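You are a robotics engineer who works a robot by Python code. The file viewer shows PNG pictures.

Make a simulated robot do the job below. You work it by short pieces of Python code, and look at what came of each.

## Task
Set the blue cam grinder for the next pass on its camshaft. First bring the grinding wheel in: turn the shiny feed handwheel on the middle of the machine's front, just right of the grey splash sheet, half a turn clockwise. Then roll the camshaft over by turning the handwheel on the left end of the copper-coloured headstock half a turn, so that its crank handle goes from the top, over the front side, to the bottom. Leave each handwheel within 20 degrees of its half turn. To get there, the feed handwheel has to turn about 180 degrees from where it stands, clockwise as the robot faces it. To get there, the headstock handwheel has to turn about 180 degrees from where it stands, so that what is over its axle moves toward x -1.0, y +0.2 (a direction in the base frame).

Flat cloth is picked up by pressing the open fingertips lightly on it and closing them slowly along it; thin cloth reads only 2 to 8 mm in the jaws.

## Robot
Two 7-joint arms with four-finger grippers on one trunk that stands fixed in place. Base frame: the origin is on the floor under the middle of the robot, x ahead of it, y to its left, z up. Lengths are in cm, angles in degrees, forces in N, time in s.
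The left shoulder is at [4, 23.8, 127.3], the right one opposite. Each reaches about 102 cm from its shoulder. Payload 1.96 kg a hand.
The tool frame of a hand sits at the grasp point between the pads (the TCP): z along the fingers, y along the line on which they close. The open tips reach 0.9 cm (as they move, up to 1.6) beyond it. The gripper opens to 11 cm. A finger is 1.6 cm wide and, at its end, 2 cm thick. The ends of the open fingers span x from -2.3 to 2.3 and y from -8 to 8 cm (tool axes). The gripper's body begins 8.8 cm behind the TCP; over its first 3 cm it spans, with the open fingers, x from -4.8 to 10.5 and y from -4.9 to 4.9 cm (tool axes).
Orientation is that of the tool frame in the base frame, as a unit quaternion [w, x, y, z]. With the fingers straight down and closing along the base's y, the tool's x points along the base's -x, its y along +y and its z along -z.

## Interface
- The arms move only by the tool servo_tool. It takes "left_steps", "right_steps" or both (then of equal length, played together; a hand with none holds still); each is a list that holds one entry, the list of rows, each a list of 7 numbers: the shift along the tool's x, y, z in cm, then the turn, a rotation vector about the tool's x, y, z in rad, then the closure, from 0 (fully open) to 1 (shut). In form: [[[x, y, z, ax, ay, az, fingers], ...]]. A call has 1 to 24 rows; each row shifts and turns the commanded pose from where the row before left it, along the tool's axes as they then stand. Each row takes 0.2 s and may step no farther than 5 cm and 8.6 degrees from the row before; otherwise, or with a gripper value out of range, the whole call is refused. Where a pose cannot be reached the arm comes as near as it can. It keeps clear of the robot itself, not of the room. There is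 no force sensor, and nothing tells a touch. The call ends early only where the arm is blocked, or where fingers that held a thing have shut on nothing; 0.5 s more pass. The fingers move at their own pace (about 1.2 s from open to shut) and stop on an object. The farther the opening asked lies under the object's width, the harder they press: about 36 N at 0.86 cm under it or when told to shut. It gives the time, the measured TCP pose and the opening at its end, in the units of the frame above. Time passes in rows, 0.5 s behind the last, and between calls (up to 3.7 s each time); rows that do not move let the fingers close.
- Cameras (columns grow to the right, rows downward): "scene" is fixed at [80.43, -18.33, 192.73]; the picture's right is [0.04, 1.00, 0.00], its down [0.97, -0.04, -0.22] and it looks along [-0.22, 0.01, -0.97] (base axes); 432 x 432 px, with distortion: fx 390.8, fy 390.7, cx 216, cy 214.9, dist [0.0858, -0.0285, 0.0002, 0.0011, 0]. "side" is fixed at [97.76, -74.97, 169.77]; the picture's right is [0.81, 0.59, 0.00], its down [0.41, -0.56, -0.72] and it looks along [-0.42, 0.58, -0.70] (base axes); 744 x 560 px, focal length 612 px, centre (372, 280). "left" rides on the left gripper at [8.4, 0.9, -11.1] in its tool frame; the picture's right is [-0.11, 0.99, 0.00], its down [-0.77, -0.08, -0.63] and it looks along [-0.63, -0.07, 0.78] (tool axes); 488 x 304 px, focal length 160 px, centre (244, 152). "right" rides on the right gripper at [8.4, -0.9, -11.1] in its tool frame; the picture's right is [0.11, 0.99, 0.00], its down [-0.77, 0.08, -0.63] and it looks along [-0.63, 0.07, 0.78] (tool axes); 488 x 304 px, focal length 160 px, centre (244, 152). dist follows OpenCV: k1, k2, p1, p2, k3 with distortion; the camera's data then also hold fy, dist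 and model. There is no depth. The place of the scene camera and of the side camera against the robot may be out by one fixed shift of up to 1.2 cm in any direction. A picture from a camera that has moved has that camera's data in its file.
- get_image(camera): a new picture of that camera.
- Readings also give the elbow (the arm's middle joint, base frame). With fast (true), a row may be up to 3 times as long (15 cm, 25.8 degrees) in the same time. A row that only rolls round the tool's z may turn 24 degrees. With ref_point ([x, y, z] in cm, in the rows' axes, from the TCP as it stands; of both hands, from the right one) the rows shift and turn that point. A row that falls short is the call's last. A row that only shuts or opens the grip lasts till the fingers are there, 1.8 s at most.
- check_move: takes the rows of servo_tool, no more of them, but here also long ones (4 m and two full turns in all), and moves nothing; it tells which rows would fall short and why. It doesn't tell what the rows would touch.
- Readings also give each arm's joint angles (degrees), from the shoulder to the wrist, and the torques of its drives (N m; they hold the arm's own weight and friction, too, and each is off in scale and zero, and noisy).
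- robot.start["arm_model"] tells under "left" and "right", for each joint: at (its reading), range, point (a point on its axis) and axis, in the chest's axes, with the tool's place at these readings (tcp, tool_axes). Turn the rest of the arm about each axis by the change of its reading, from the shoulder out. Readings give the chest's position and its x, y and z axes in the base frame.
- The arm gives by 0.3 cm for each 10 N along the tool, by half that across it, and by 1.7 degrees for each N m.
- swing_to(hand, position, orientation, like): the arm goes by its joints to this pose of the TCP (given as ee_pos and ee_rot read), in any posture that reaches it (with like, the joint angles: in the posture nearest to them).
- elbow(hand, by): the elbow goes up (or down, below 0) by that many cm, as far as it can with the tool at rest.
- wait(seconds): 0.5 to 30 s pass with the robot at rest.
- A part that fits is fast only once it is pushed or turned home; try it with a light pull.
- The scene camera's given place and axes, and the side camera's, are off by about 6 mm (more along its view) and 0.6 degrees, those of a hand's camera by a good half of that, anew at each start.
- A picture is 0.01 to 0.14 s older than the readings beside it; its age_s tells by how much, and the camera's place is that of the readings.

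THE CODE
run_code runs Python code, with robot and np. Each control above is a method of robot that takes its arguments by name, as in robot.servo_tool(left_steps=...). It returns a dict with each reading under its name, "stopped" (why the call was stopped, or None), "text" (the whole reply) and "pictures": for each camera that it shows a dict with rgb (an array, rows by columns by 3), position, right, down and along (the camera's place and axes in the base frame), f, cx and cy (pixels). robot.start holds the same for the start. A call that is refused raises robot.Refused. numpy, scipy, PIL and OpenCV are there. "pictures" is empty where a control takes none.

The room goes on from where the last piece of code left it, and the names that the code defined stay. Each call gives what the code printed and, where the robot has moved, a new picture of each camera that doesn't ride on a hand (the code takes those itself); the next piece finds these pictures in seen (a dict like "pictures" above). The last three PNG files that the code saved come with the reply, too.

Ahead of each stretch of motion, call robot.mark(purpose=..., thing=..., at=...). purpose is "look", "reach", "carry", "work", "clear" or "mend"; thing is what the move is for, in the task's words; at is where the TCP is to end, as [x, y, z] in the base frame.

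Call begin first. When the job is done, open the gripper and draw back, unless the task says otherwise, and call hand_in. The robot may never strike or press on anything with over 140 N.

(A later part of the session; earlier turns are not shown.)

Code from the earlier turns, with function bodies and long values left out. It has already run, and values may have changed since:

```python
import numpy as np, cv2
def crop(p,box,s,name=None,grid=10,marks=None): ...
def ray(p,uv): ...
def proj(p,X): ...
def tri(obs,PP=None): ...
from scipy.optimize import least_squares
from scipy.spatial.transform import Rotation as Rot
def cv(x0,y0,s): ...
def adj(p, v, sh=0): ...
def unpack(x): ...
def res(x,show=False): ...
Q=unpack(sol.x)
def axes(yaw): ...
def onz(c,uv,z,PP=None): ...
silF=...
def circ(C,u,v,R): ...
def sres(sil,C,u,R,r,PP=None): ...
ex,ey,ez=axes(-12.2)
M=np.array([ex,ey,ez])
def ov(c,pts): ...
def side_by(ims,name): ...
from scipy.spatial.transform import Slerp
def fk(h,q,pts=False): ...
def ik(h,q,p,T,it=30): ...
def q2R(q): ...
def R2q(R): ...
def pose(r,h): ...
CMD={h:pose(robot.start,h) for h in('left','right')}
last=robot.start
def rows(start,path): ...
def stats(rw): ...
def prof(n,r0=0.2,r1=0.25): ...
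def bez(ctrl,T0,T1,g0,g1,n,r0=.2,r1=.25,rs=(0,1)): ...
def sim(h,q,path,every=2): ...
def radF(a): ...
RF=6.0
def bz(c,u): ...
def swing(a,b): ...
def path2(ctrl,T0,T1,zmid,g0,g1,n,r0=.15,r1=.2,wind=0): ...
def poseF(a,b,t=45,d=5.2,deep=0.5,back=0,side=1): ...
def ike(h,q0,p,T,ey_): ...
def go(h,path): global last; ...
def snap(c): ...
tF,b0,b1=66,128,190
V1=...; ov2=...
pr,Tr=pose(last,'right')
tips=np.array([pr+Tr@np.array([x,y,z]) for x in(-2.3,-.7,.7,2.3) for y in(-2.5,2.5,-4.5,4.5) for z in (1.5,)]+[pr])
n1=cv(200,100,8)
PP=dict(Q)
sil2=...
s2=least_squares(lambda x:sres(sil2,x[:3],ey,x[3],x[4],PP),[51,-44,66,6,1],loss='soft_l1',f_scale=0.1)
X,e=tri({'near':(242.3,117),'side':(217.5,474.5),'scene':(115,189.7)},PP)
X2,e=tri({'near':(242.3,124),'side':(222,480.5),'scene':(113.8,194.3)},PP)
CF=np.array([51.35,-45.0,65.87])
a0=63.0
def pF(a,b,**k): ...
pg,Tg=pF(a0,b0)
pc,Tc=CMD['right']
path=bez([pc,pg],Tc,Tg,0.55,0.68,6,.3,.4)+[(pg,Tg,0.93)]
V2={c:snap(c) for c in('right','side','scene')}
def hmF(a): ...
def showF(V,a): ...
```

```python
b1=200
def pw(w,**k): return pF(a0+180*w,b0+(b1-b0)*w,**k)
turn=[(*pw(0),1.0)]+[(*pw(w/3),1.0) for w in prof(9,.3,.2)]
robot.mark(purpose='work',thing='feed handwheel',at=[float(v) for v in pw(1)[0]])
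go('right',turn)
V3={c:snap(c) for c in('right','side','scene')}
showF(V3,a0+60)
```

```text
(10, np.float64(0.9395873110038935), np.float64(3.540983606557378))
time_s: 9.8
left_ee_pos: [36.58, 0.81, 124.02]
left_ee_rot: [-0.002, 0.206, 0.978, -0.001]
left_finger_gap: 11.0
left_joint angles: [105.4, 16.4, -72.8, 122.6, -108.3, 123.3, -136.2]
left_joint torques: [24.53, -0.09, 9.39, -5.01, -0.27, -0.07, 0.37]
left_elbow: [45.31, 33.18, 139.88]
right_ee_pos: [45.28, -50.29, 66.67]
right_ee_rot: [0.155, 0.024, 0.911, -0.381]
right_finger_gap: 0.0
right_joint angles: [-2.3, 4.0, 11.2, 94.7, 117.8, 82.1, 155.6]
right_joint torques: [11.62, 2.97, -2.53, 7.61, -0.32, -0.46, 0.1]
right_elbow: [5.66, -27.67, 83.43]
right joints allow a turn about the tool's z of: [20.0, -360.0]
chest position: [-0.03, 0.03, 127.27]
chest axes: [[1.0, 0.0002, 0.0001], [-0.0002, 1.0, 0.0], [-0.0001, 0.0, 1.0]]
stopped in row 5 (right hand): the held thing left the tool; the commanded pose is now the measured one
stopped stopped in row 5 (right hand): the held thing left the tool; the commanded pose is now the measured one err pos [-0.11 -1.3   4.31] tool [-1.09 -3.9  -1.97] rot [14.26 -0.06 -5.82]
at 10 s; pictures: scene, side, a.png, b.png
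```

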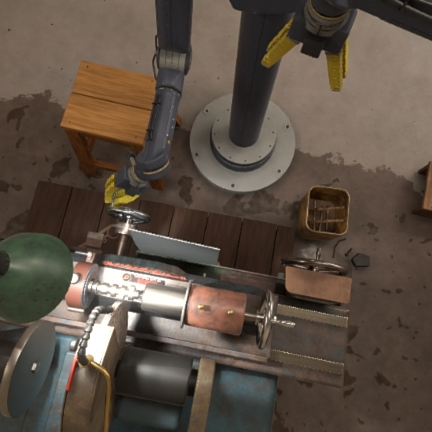

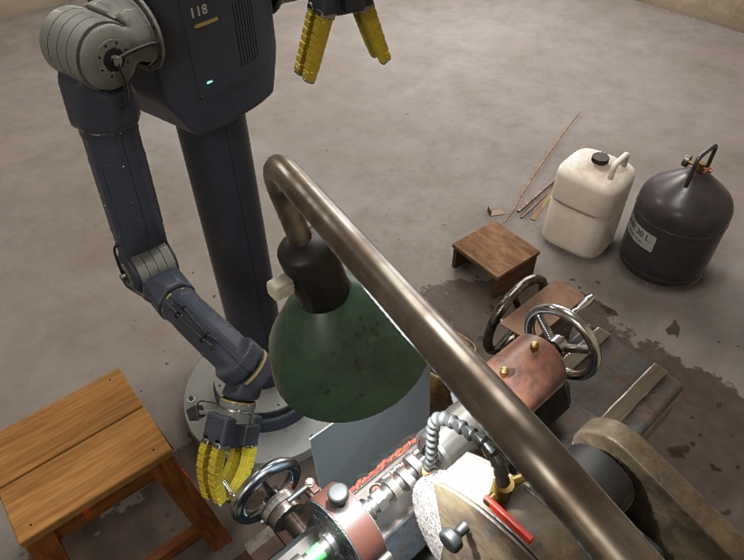

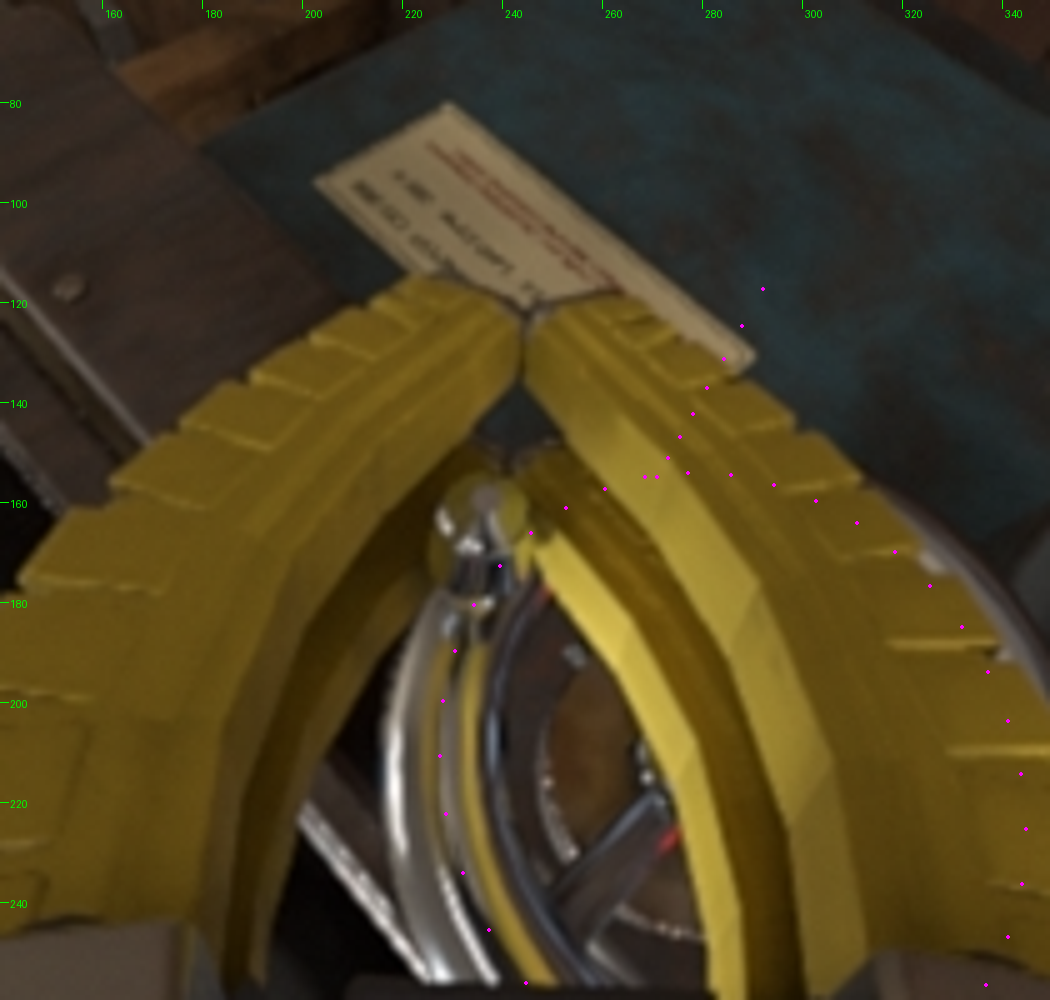

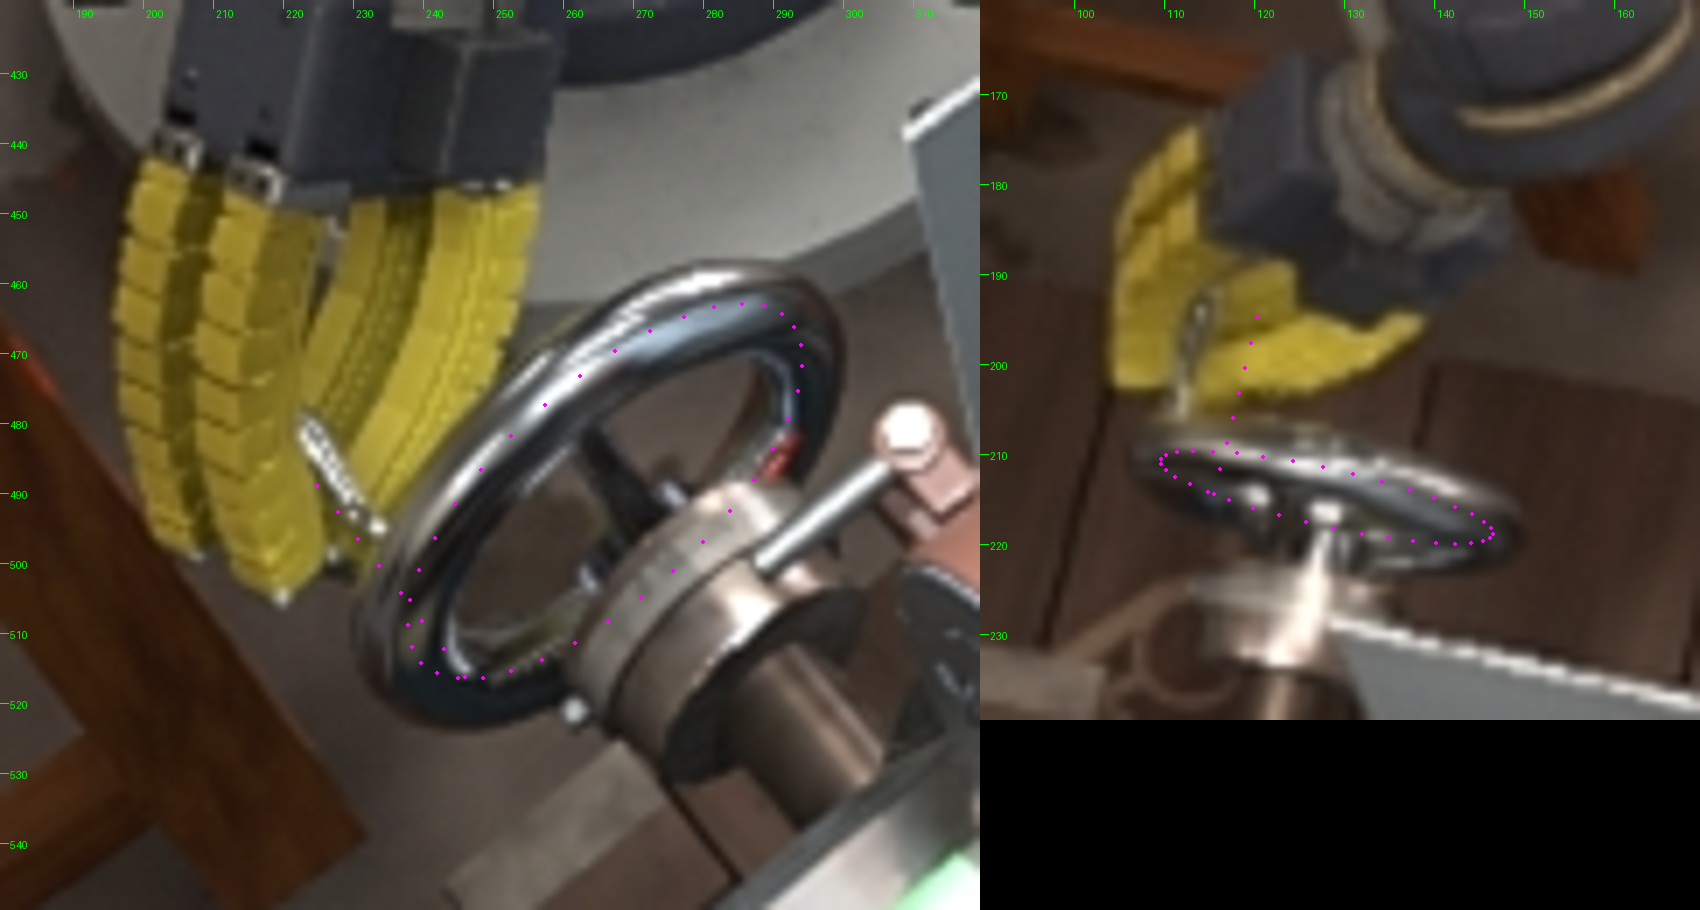

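```python
pr,Tr=pose(last,'right');CMD['right']=(pr,Tr)
c5=cv(140,60,5)
def ontool(p,uv,x,pr,Tr):
    o,d=ray(p,uv);o=Tr.T@(o-pr);d=Tr.T@d;return o+d*(x-o[0])/d[0]
for q in [(522,375),(450,440),(370,540),(305,630),(260,760),(235,860),(528,380),(590,460),(670,550),(710,640),(760,770),(785,870)]:
    print(q,ontool(V3['right'],c5(*q),0.7,pr,Tr))
def onplane(p,uv,P0,n):
    o,d=ray(p,uv);return o+d*((P0-o)@n)/(d@n)
def angF(X):
    v=M@(X-CF);return round(np.hypot(v[1],v[2]),2),round(np.degrees(np.arctan2(-v[1],v[2]))%360,1)
for V,uv,sp in((V2,(512,440),(560,830)),(V3,(480,530),(575,915))):
    X=onplane(V['right'],c5(*uv),CF-5.6*ex,ex);print(angF(X),Tr.T@(X-pr),angF(onplane(V['right'],c5(*sp),CF+0.3*ex,ex)))
for t_ in(66,72,78):
  for bs in(100,90,80):
    pth=[(*poseF(67,137+(bs-137)*w,66+(t_-66)*w,d=4.8,deep=1.3,side=-1),1) for w in np.linspace(0,1,7)[1:]]
    pth+=[(*poseF(67+176*w,bs+(180-bs)*w,t_,d=4.8,deep=1.3,side=-1),1) for w in np.linspace(0,1,18)[1:]]
    print(t_,bs,robot.check_move(right_steps=[rows(CMD['right'],pth)])['text'])
side_by([crop(V2['right'],(200,100,290,200),9),crop(V3['right'],(200,100,290,200),9)],'a.png')
```

```text
(522, 375) [0.7  0.16 1.07]
(450, 440) [ 0.7  -0.97 -0.95]
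(370, 540) [ 0.7  -1.88 -3.24]
(305, 630) [ 0.7  -2.41 -4.77]
(260, 760) [ 0.7  -2.52 -6.42]
(235, 860) [ 0.7  -2.5  -7.41]
(528, 380) [0.7  0.26 0.92]
(590, 460) [ 0.7   1.2  -1.17]
(670, 550) [ 0.7   2.19 -3.01]
(710, 640) [ 0.7   2.46 -4.52]
(760, 770) [ 0.7   2.68 -6.23]
(785, 870) [ 0.7   2.67 -7.26]
(np.float64(5.9), np.float64(61.1)) [-0.25 -0.48 -2.49] (np.float64(4.79), np.float64(357.2))
(np.float64(5.95), np.float64(65.3)) [-0.08 -0.41 -2.09] (np.float64(4.65), np.float64(1.1))
66 100 every row is in reach
66 90 right hand would fall short: row 9, 10, 11, 12, 13, 14 (row 9: joint 7 at its end (1 is at the shoulder); short by 0.6 cm and 2.0 degrees; another posture of the arm reaches the last pose)
66 80 right hand would fall short: row 10, 11, 12, 13, 14, 15, 16, 17, 18, 19 (row 10: joint 7 at its end (1 is at the shoulder); short by 1.2 cm and 6.0 degrees; another posture of the arm reaches the last pose)
72 100 every row is in reach
72 90 every row is in reach
72 80 right hand would fall short: row 11, 12, 13 (row 11: joint 7 at its end (1 is at the shoulder); short by 1.0 cm and 4.0 degrees; another posture of the arm reaches the last pose)
78 100 every row is in reach
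78 90 every row is in reach
78 80 every row is in reach
at 10 s; pictures: scene, side, a.png
```

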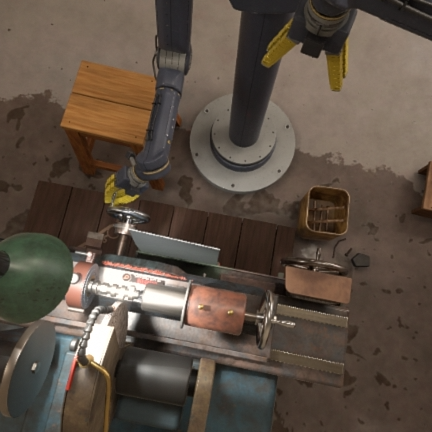

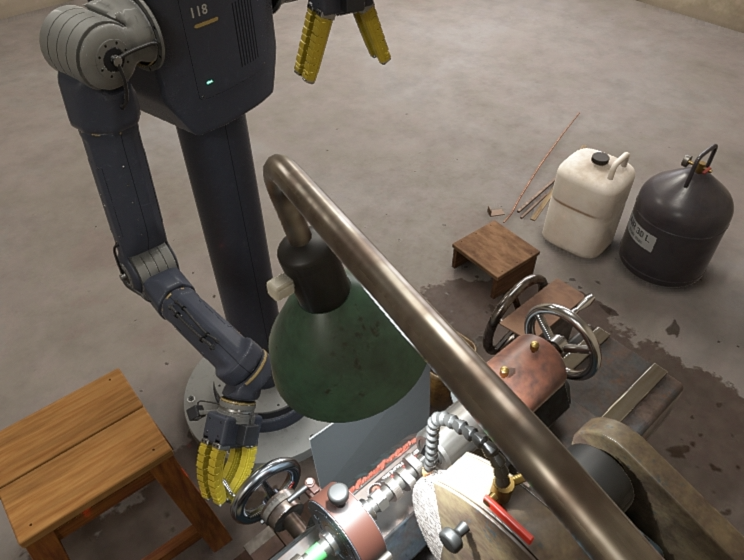

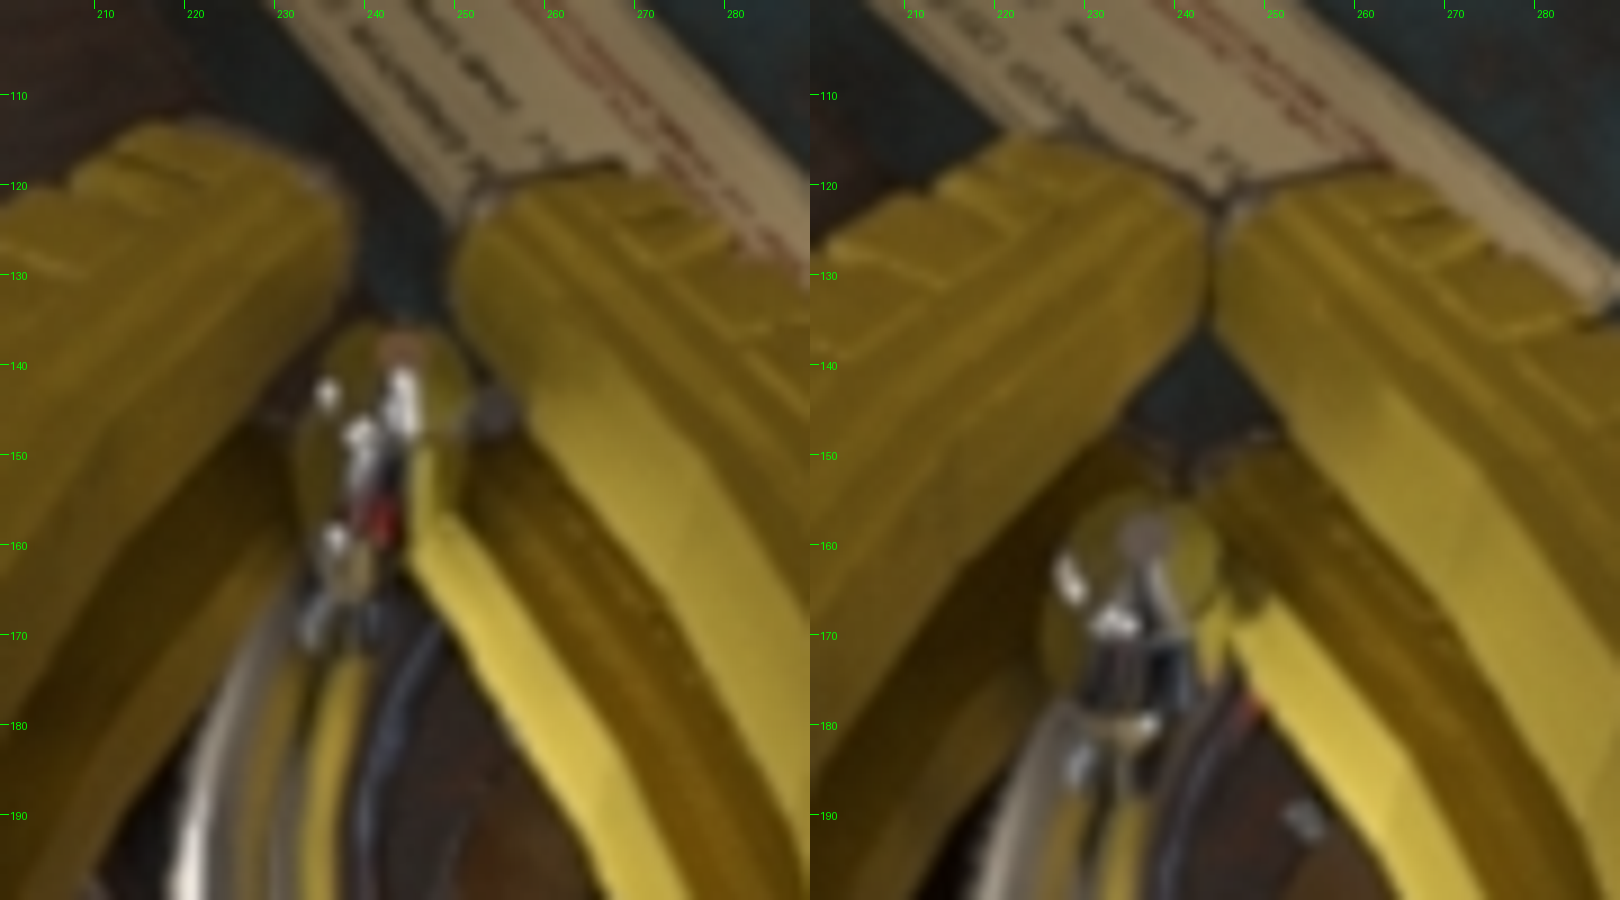

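```python
ac=66.5
hp=CF+RF*radF(ac)-5.0*ex
print(Tr.T@(hp-pr))
def mend_path(t_,bs,n=7):
    p1,T1=poseF(ac,bs,t_,d=5.0,deep=1.1,side=-1)
    l0=Tr.T@(hp-pr);l1=T1.T@(hp-p1);sl=Slerp([0,1],Rot.from_matrix([Tr,T1]));out=[]
    for w in np.minimum(prof(n,.15,.15),1):
        T=sl(w).as_matrix();out.append((hp-T@(l0+(l1-l0)*w),T,1.0))
    return out
for t_,bs,be in[(72,88,150),(72,88,170),(74,85,150),(74,85,170),(75,88,160)]:
    pth=mend_path(t_,bs,8)
    tn=[(*poseF(ac+(247-ac)*w,bs+(be-bs)*w,t_,d=5.0,deep=1.1,side=-1),1) for w in np.linspace(0,1,17)[1:]]
    print(t_,bs,be,stats(rows(CMD['right'],pth)),robot.check_move(right_steps=[rows(CMD['right'],pth+tn)])['text'])
    q=np.array(last['right_joint angles'])
    for p,T,g in (pth+tn)[3::4]:
        q,e=ike('right',q,p,T,-27);print('   ',q.round(0),round(e,2))
side_by([crop(V3['scene'],(100,195,155,230),16),crop(V3['side'],(235,455,285,495),16)],'a.png')
crop(V3['right'],(0,0,488,304),3,'b.png',grid=20)
```

```text
[-0.57 -0.4  -1.73]
72 88 150 (8, np.float64(0.2810917743312305), np.float64(7.160550942097051)) right hand would fall short: row 12, 13, 14, 15, 16, 17 (row 12: joint 7 at its end (1 is at the shoulder); short by 0.3 cm and 1.0 degrees; another posture of the arm reaches the last pose)
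    [  1.   4.   3.  81.  87.  88. 165.] 0.0
    [  7.   4.  -1.  60.  59. 102. 171.] 0.0
    [  6.   4.   0.  63.  76.  93. 175.] 0.0
    [  5.   4.  -2.  68.  93.  90. 175.] 0.0
    [  4.   4.  -3.  77. 108.  91. 170.] 0.0
    [  2.   4.  -0.  90. 122.  97. 160.] 0.0
72 88 170 (8, np.float64(0.2810917743312305), np.float64(7.160550942097051)) right hand would fall short: row 13 (row 13: joint 7 at its end (1 is at the shoulder); short by 0.5 cm and 2.0 degrees; another posture of the arm reaches the last pose)
    [  1.   4.   3.  81.  87.  88. 165.] 0.0
    [  7.   4.  -1.  60.  59. 102. 171.] 0.0
    [  5.   4.   1.  68.  82.  91. 173.] 0.0
    [  3.   4.   2.  75. 104.  86. 170.] 0.0
    [  2.   4.   5.  85. 125.  87. 163.] 0.0
    [  1.   3.  11.  95. 145.  94. 152.] 0.0
74 85 150 (8, np.float64(0.2929048150631732), np.float64(7.631621097944772)) right hand would fall short: row 13, 14, 15, 16, 17 (row 13: joint 7 at its end (1 is at the shoulder); short by 0.9 cm and 3.0 degrees; another posture of the arm reaches the last pose)
    [  2.   4.   3.  80.  85.  90. 166.] 0.0
    [  9.   4.  -2.  55.  55. 106. 171.] 0.0
    [  8.   4.  -1.  59.  73.  97. 175.] 0.0
    [  7.   4.  -3.  65.  91.  93. 175.] 0.0
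    [  5.   4.  -4.  76. 107.  94. 169.] 0.0
    [  3.   4.  -0.  90. 121.  99. 159.] 0.0
74 85 170 (8, np.float64(0.2929048150631732), np.float64(7.631621097944772)) every row is in reach
    [  2.   4.   3.  80.  85.  90. 166.] 0.0
    [  9.   4.  -2.  55.  55. 106. 171.] 0.0
    [  7.   4.   1.  64.  79.  94. 173.] 0.0
    [  5.   4.   2.  73. 102.  89. 170.] 0.0
    [  3.   4.   4.  84. 124.  90. 162.] 0.0
    [  2.   3.  11.  94. 143.  97. 150.] 0.0
75 88 160 (8, np.float64(0.2807434296031899), np.float64(7.22155011101424)) every row is in reach
    [  2.   4.   3.  81.  86.  90. 165.] 0.0
    [  9.   4.  -2.  58.  58. 106. 169.] 0.0
    [  7.   4.   0.  63.  78.  95. 173.] 0.0
    [  6.   4.   0.  70.  98.  91. 171.] 0.0
    [  4.   4.   1.  80. 116.  93. 165.] 0.0
    [  3.   4.   5.  92. 132.  99. 154.] 0.0
at 10 s; pictures: scene, side, a.png, b.png
```

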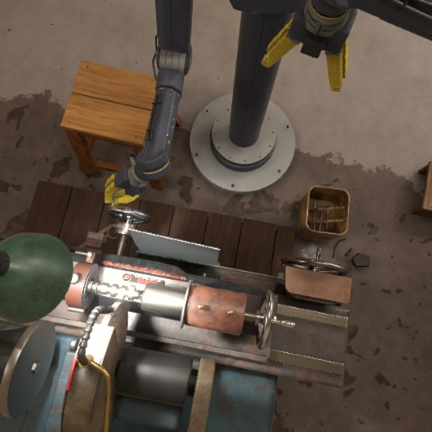

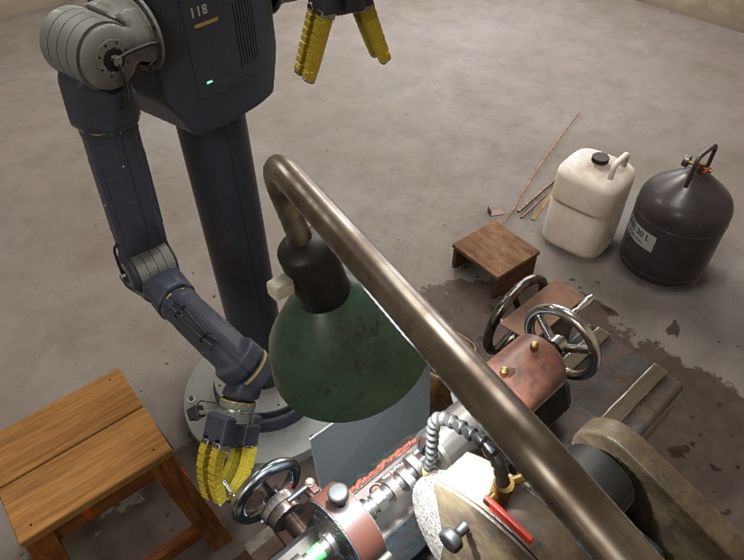

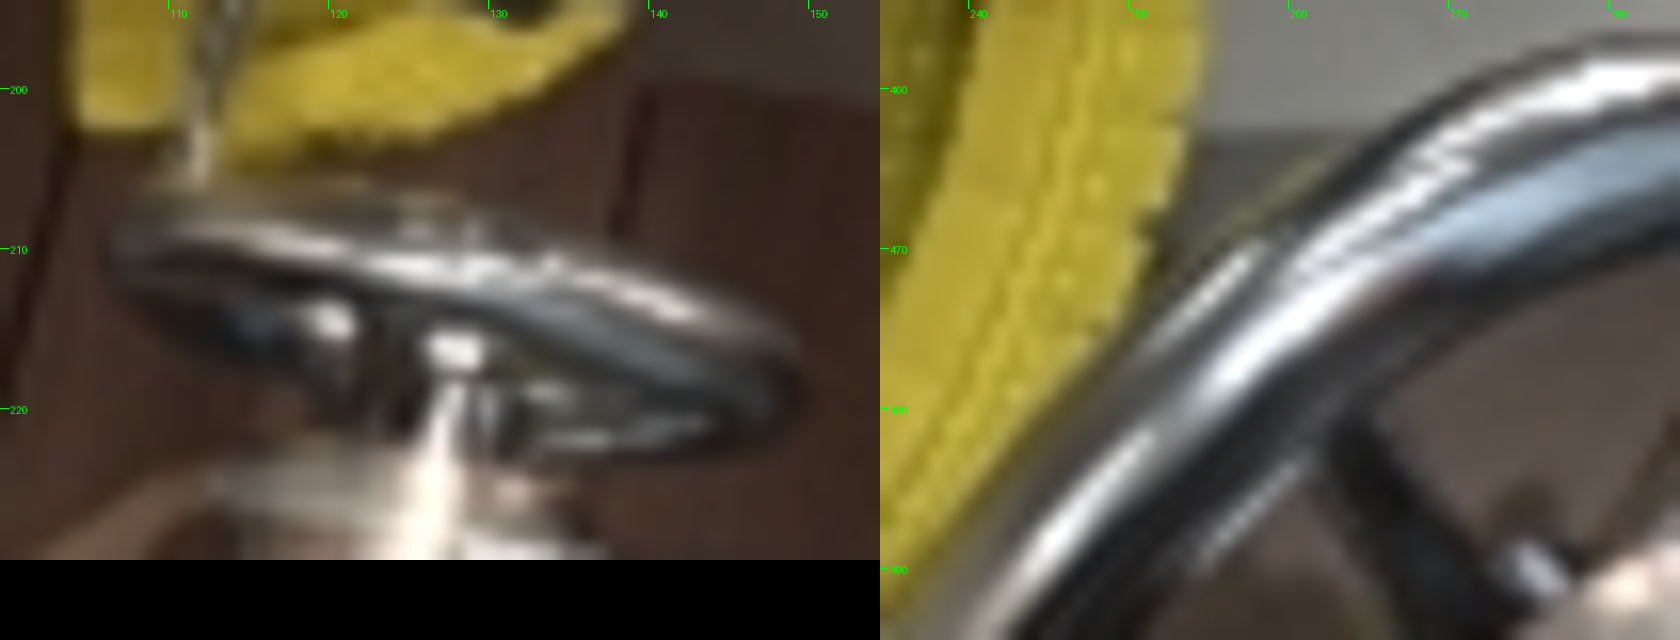

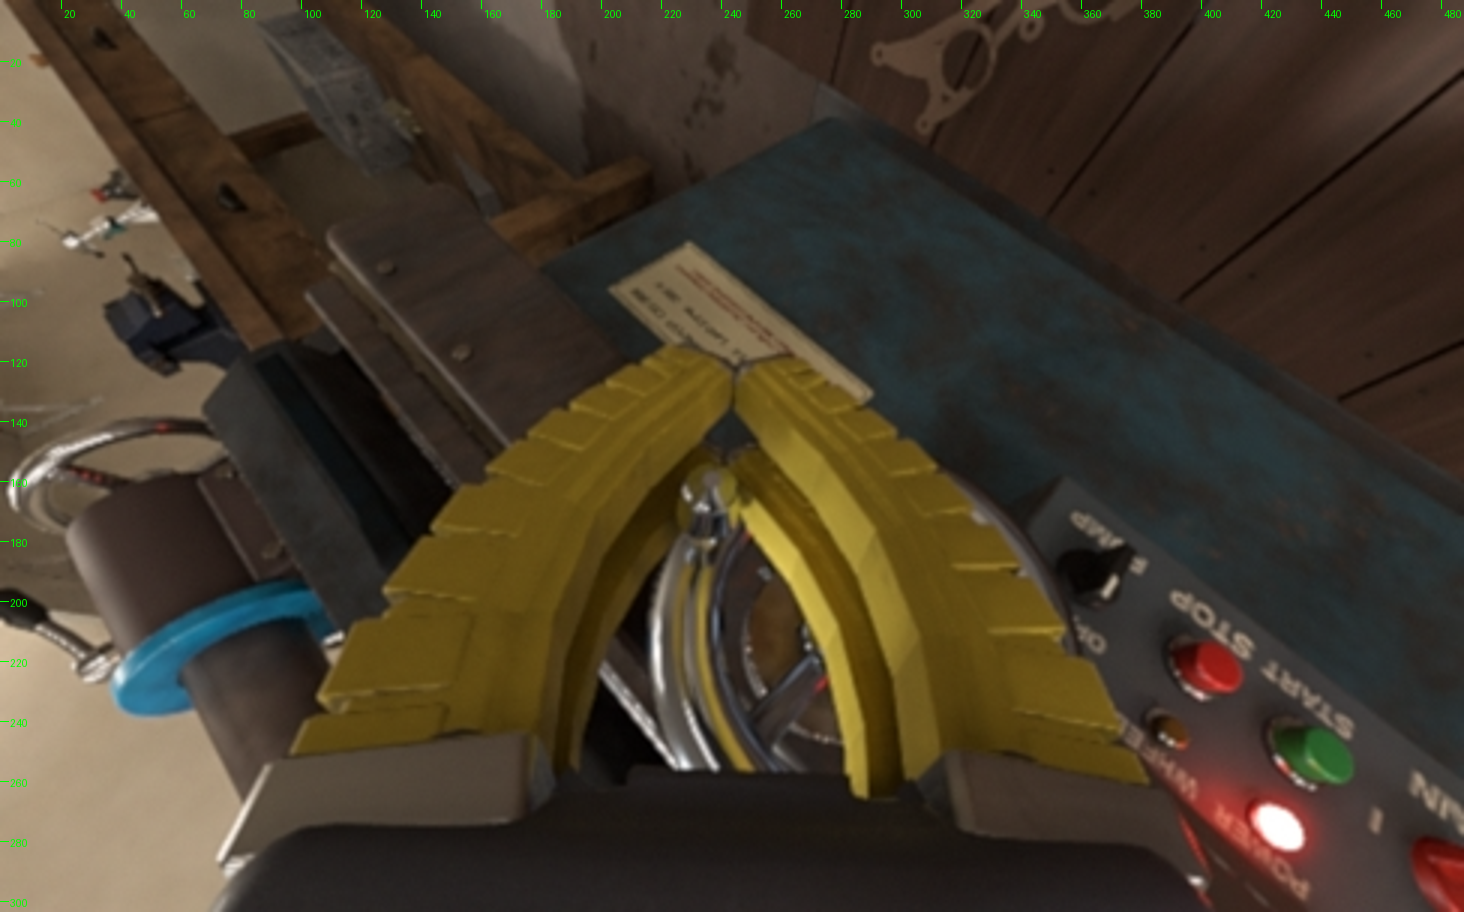

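```python
t_,bs,be,ae=74,86,172,246
def pw(w,**k): return poseF(ac+(ae-ac)*w,bs+(be-bs)*w,t_,d=5.0,deep=1.1,side=-1,**k)
pth=mend_path(t_,bs,8)
tn=[(*pw(w/3),1.0) for w in prof(9,.25,.2)]
tn2=[(*pw(1/3+2*w/3),1.0) for w in np.linspace(0,1,8)[1:]]
chk=robot.check_move(right_steps=[rows(CMD['right'],pth+tn+tn2)])['text'];print(chk)
if chk.startswith('every'):
    robot.mark(purpose='mend',thing='crank handle of the feed handwheel',at=[float(v) for v in pth[-1][0]])
    r=go('right',pth)
    if r['stopped'] is None:
        robot.mark(purpose='work',thing='feed handwheel',at=[float(v) for v in pw(1)[0]])
        go('right',tn)
    V4={c:snap(c) for c in('right','side','scene')}
    showF(V4,ac+60)
```

```text
every row is in reach
(8, np.float64(0.2888642871013185), np.float64(7.487169894537084))
time_s: 11.9
left_ee_pos: [36.54, 0.81, 124.04]
left_ee_rot: [-0.001, 0.206, 0.978, -0.001]
left_finger_gap: 11.0
left_joint angles: [105.5, 16.4, -72.8, 122.6, -108.3, 123.3, -136.2]
left_joint torques: [23.87, 0.64, 9.69, -5.16, -0.25, -0.1, 0.4]
left_elbow: [45.31, 33.18, 139.88]
right_ee_pos: [45.42, -50.68, 68.37]
right_ee_rot: [-0.017, 0.027, -0.681, 0.731]
right_finger_gap: 0.0
right_joint angles: [9.1, 2.5, 2.5, 56.0, 53.5, 102.4, 172.4]
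right_joint torques: [15.78, -3.95, -4.24, 6.5, -0.24, -0.89, -0.11]
right_elbow: [14.02, -26.0, 84.13]
right joints allow a turn about the tool's z of: [0.0, -150.0]
chest position: [-0.07, 0.03, 127.27]
chest axes: [[1.0, -0.0002, 0.0004], [0.0002, 1.0, 0.0], [-0.0004, 0.0, 1.0]]
stopped None err pos [ 0.05 -0.26  0.03] tool [-0.03 -0.02  0.27] rot [0.18 0.24 0.15]
(9, np.float64(0.969835851970922), np.float64(4.09523809523811))
time_s: 13.9
left_ee_pos: [36.59, 0.8, 124.02]
left_ee_rot: [-0.002, 0.206, 0.978, -0.001]
left_finger_gap: 11.0
left_joint angles: [105.4, 16.4, -72.8, 122.6, -108.3, 123.3, -136.2]
left_joint torques: [24.49, -0.1, 9.7, -4.81, -0.27, -0.05, 0.39]
left_elbow: [45.31, 33.18, 139.88]
right_ee_pos: [45.49, -49.78, 61.65]
right_ee_rot: [0.058, 0.014, 0.835, -0.547]
right_finger_gap: 0.0
right_joint angles: [5.7, 4.9, 0.0, 67.6, 88.5, 92.3, 172.4]
right_joint torques: [14.16, 0.03, -1.96, 7.81, -0.67, -0.07, 0.02]
right_elbow: [11.62, -27.71, 84.05]
right joints allow a turn about the tool's z of: [0.0, -340.0]
chest position: [-0.02, 0.02, 127.27]
chest axes: [[1.0, 0.0, 0.0], [0.0, 1.0, 0.0001], [0.0, -0.0001, 1.0]]
stopped None err pos [-0.04 -0.11 -0.22] tool [0.07 0.16 0.18] rot [ 0.42  0.15 -0.11]
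at 14 s; pictures: scene, side, a.png, b.png
```

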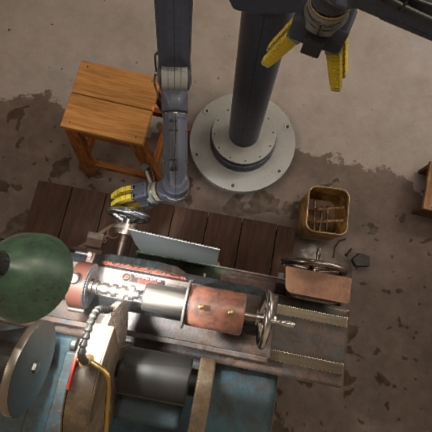

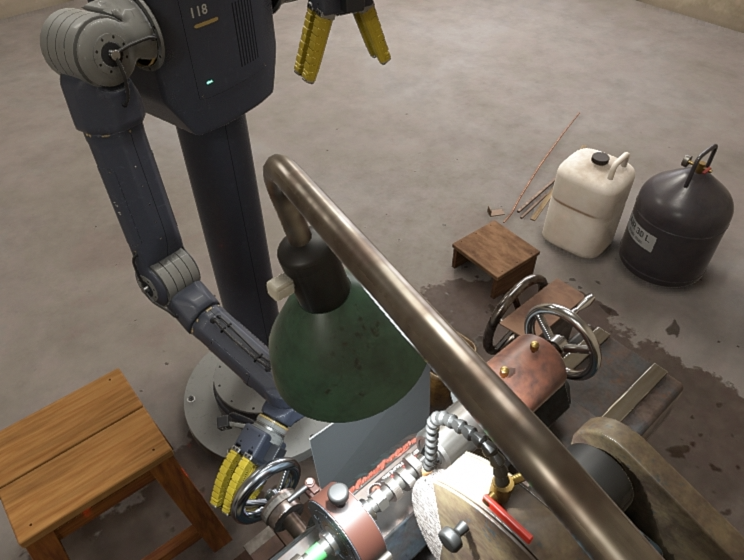

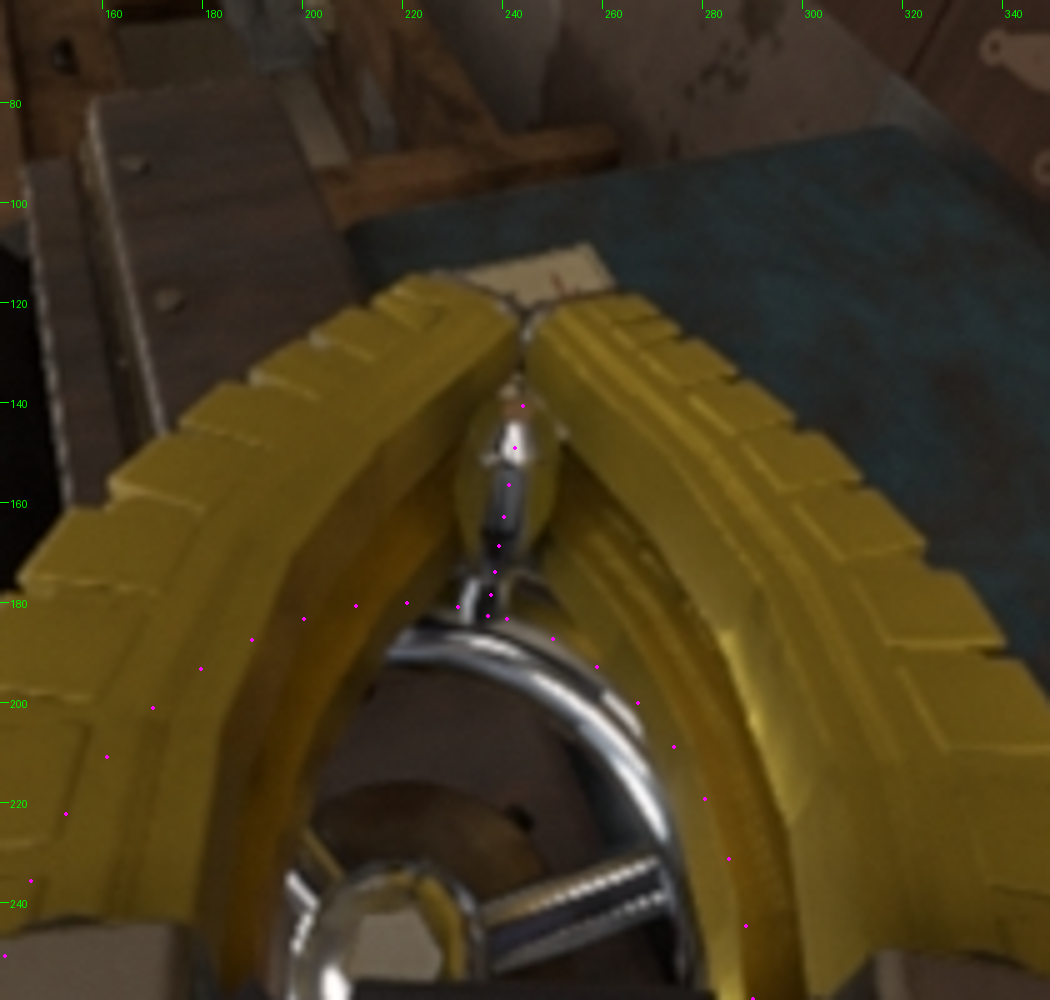

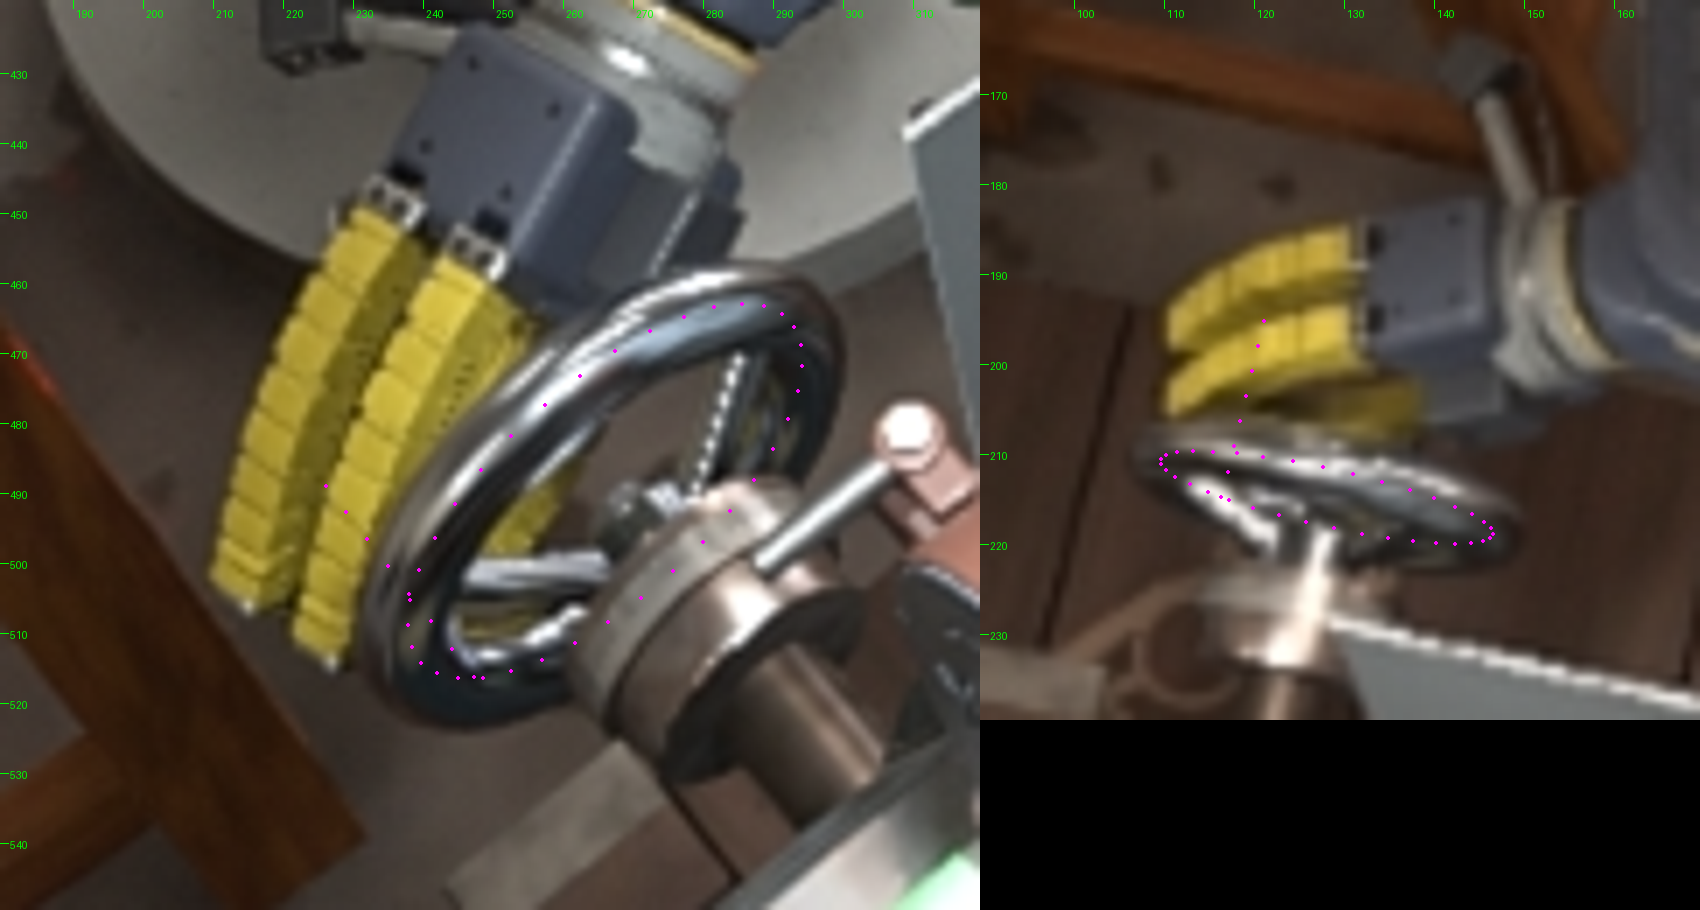

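```python
tn2=[(*pw(1/3+2*w/3),1.0) for w in prof(15,.15,.2)]
chk=robot.check_move(right_steps=[rows(CMD['right'],tn2)])['text'];print(chk)
if chk.startswith('every'):
    robot.mark(purpose='work',thing='feed handwheel',at=[float(v) for v in pw(1)[0]])
    go('right',tn2)
    V5={c:snap(c) for c in('right','side','scene')}
    showF(V5,243)
```

```text
every row is in reach
(15, np.float64(1.0915493388872874), np.float64(4.627802690582977))
time_s: 17.3
left_ee_pos: [36.6, 0.81, 124.01]
left_ee_rot: [-0.002, 0.206, 0.978, -0.001]
left_finger_gap: 11.0
left_joint angles: [105.4, 16.4, -72.8, 122.6, -108.3, 123.3, -136.2]
left_joint torques: [24.32, 0.6, 9.14, -4.85, -0.25, -0.07, 0.41]
left_elbow: [45.31, 33.18, 139.88]
right_ee_pos: [47.92, -38.52, 62.19]
right_ee_rot: [0.127, 0.091, 0.984, -0.085]
right_finger_gap: 0.0
right_joint angles: [3.4, -1.7, 18.1, 93.9, 142.0, 96.0, 143.4]
right_joint torques: [17.17, 5.83, 0.22, 11.41, -1.45, -0.93, 0.13]
right_elbow: [9.77, -23.66, 83.19]
right joints allow a turn about the tool's z of: [30.0, -350.0]
chest position: [-0.01, 0.03, 127.27]
chest axes: [[1.0, 0.0002, -0.0001], [-0.0002, 1.0, 0.0], [0.0001, 0.0, 1.0]]
stopped None err pos [ 0.03  0.27 -0.19] tool [0.06 0.3  0.14] rot [ 0.14  0.37 -0.55]
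at 17 s; pictures: scene, side, a.png, b.png
```

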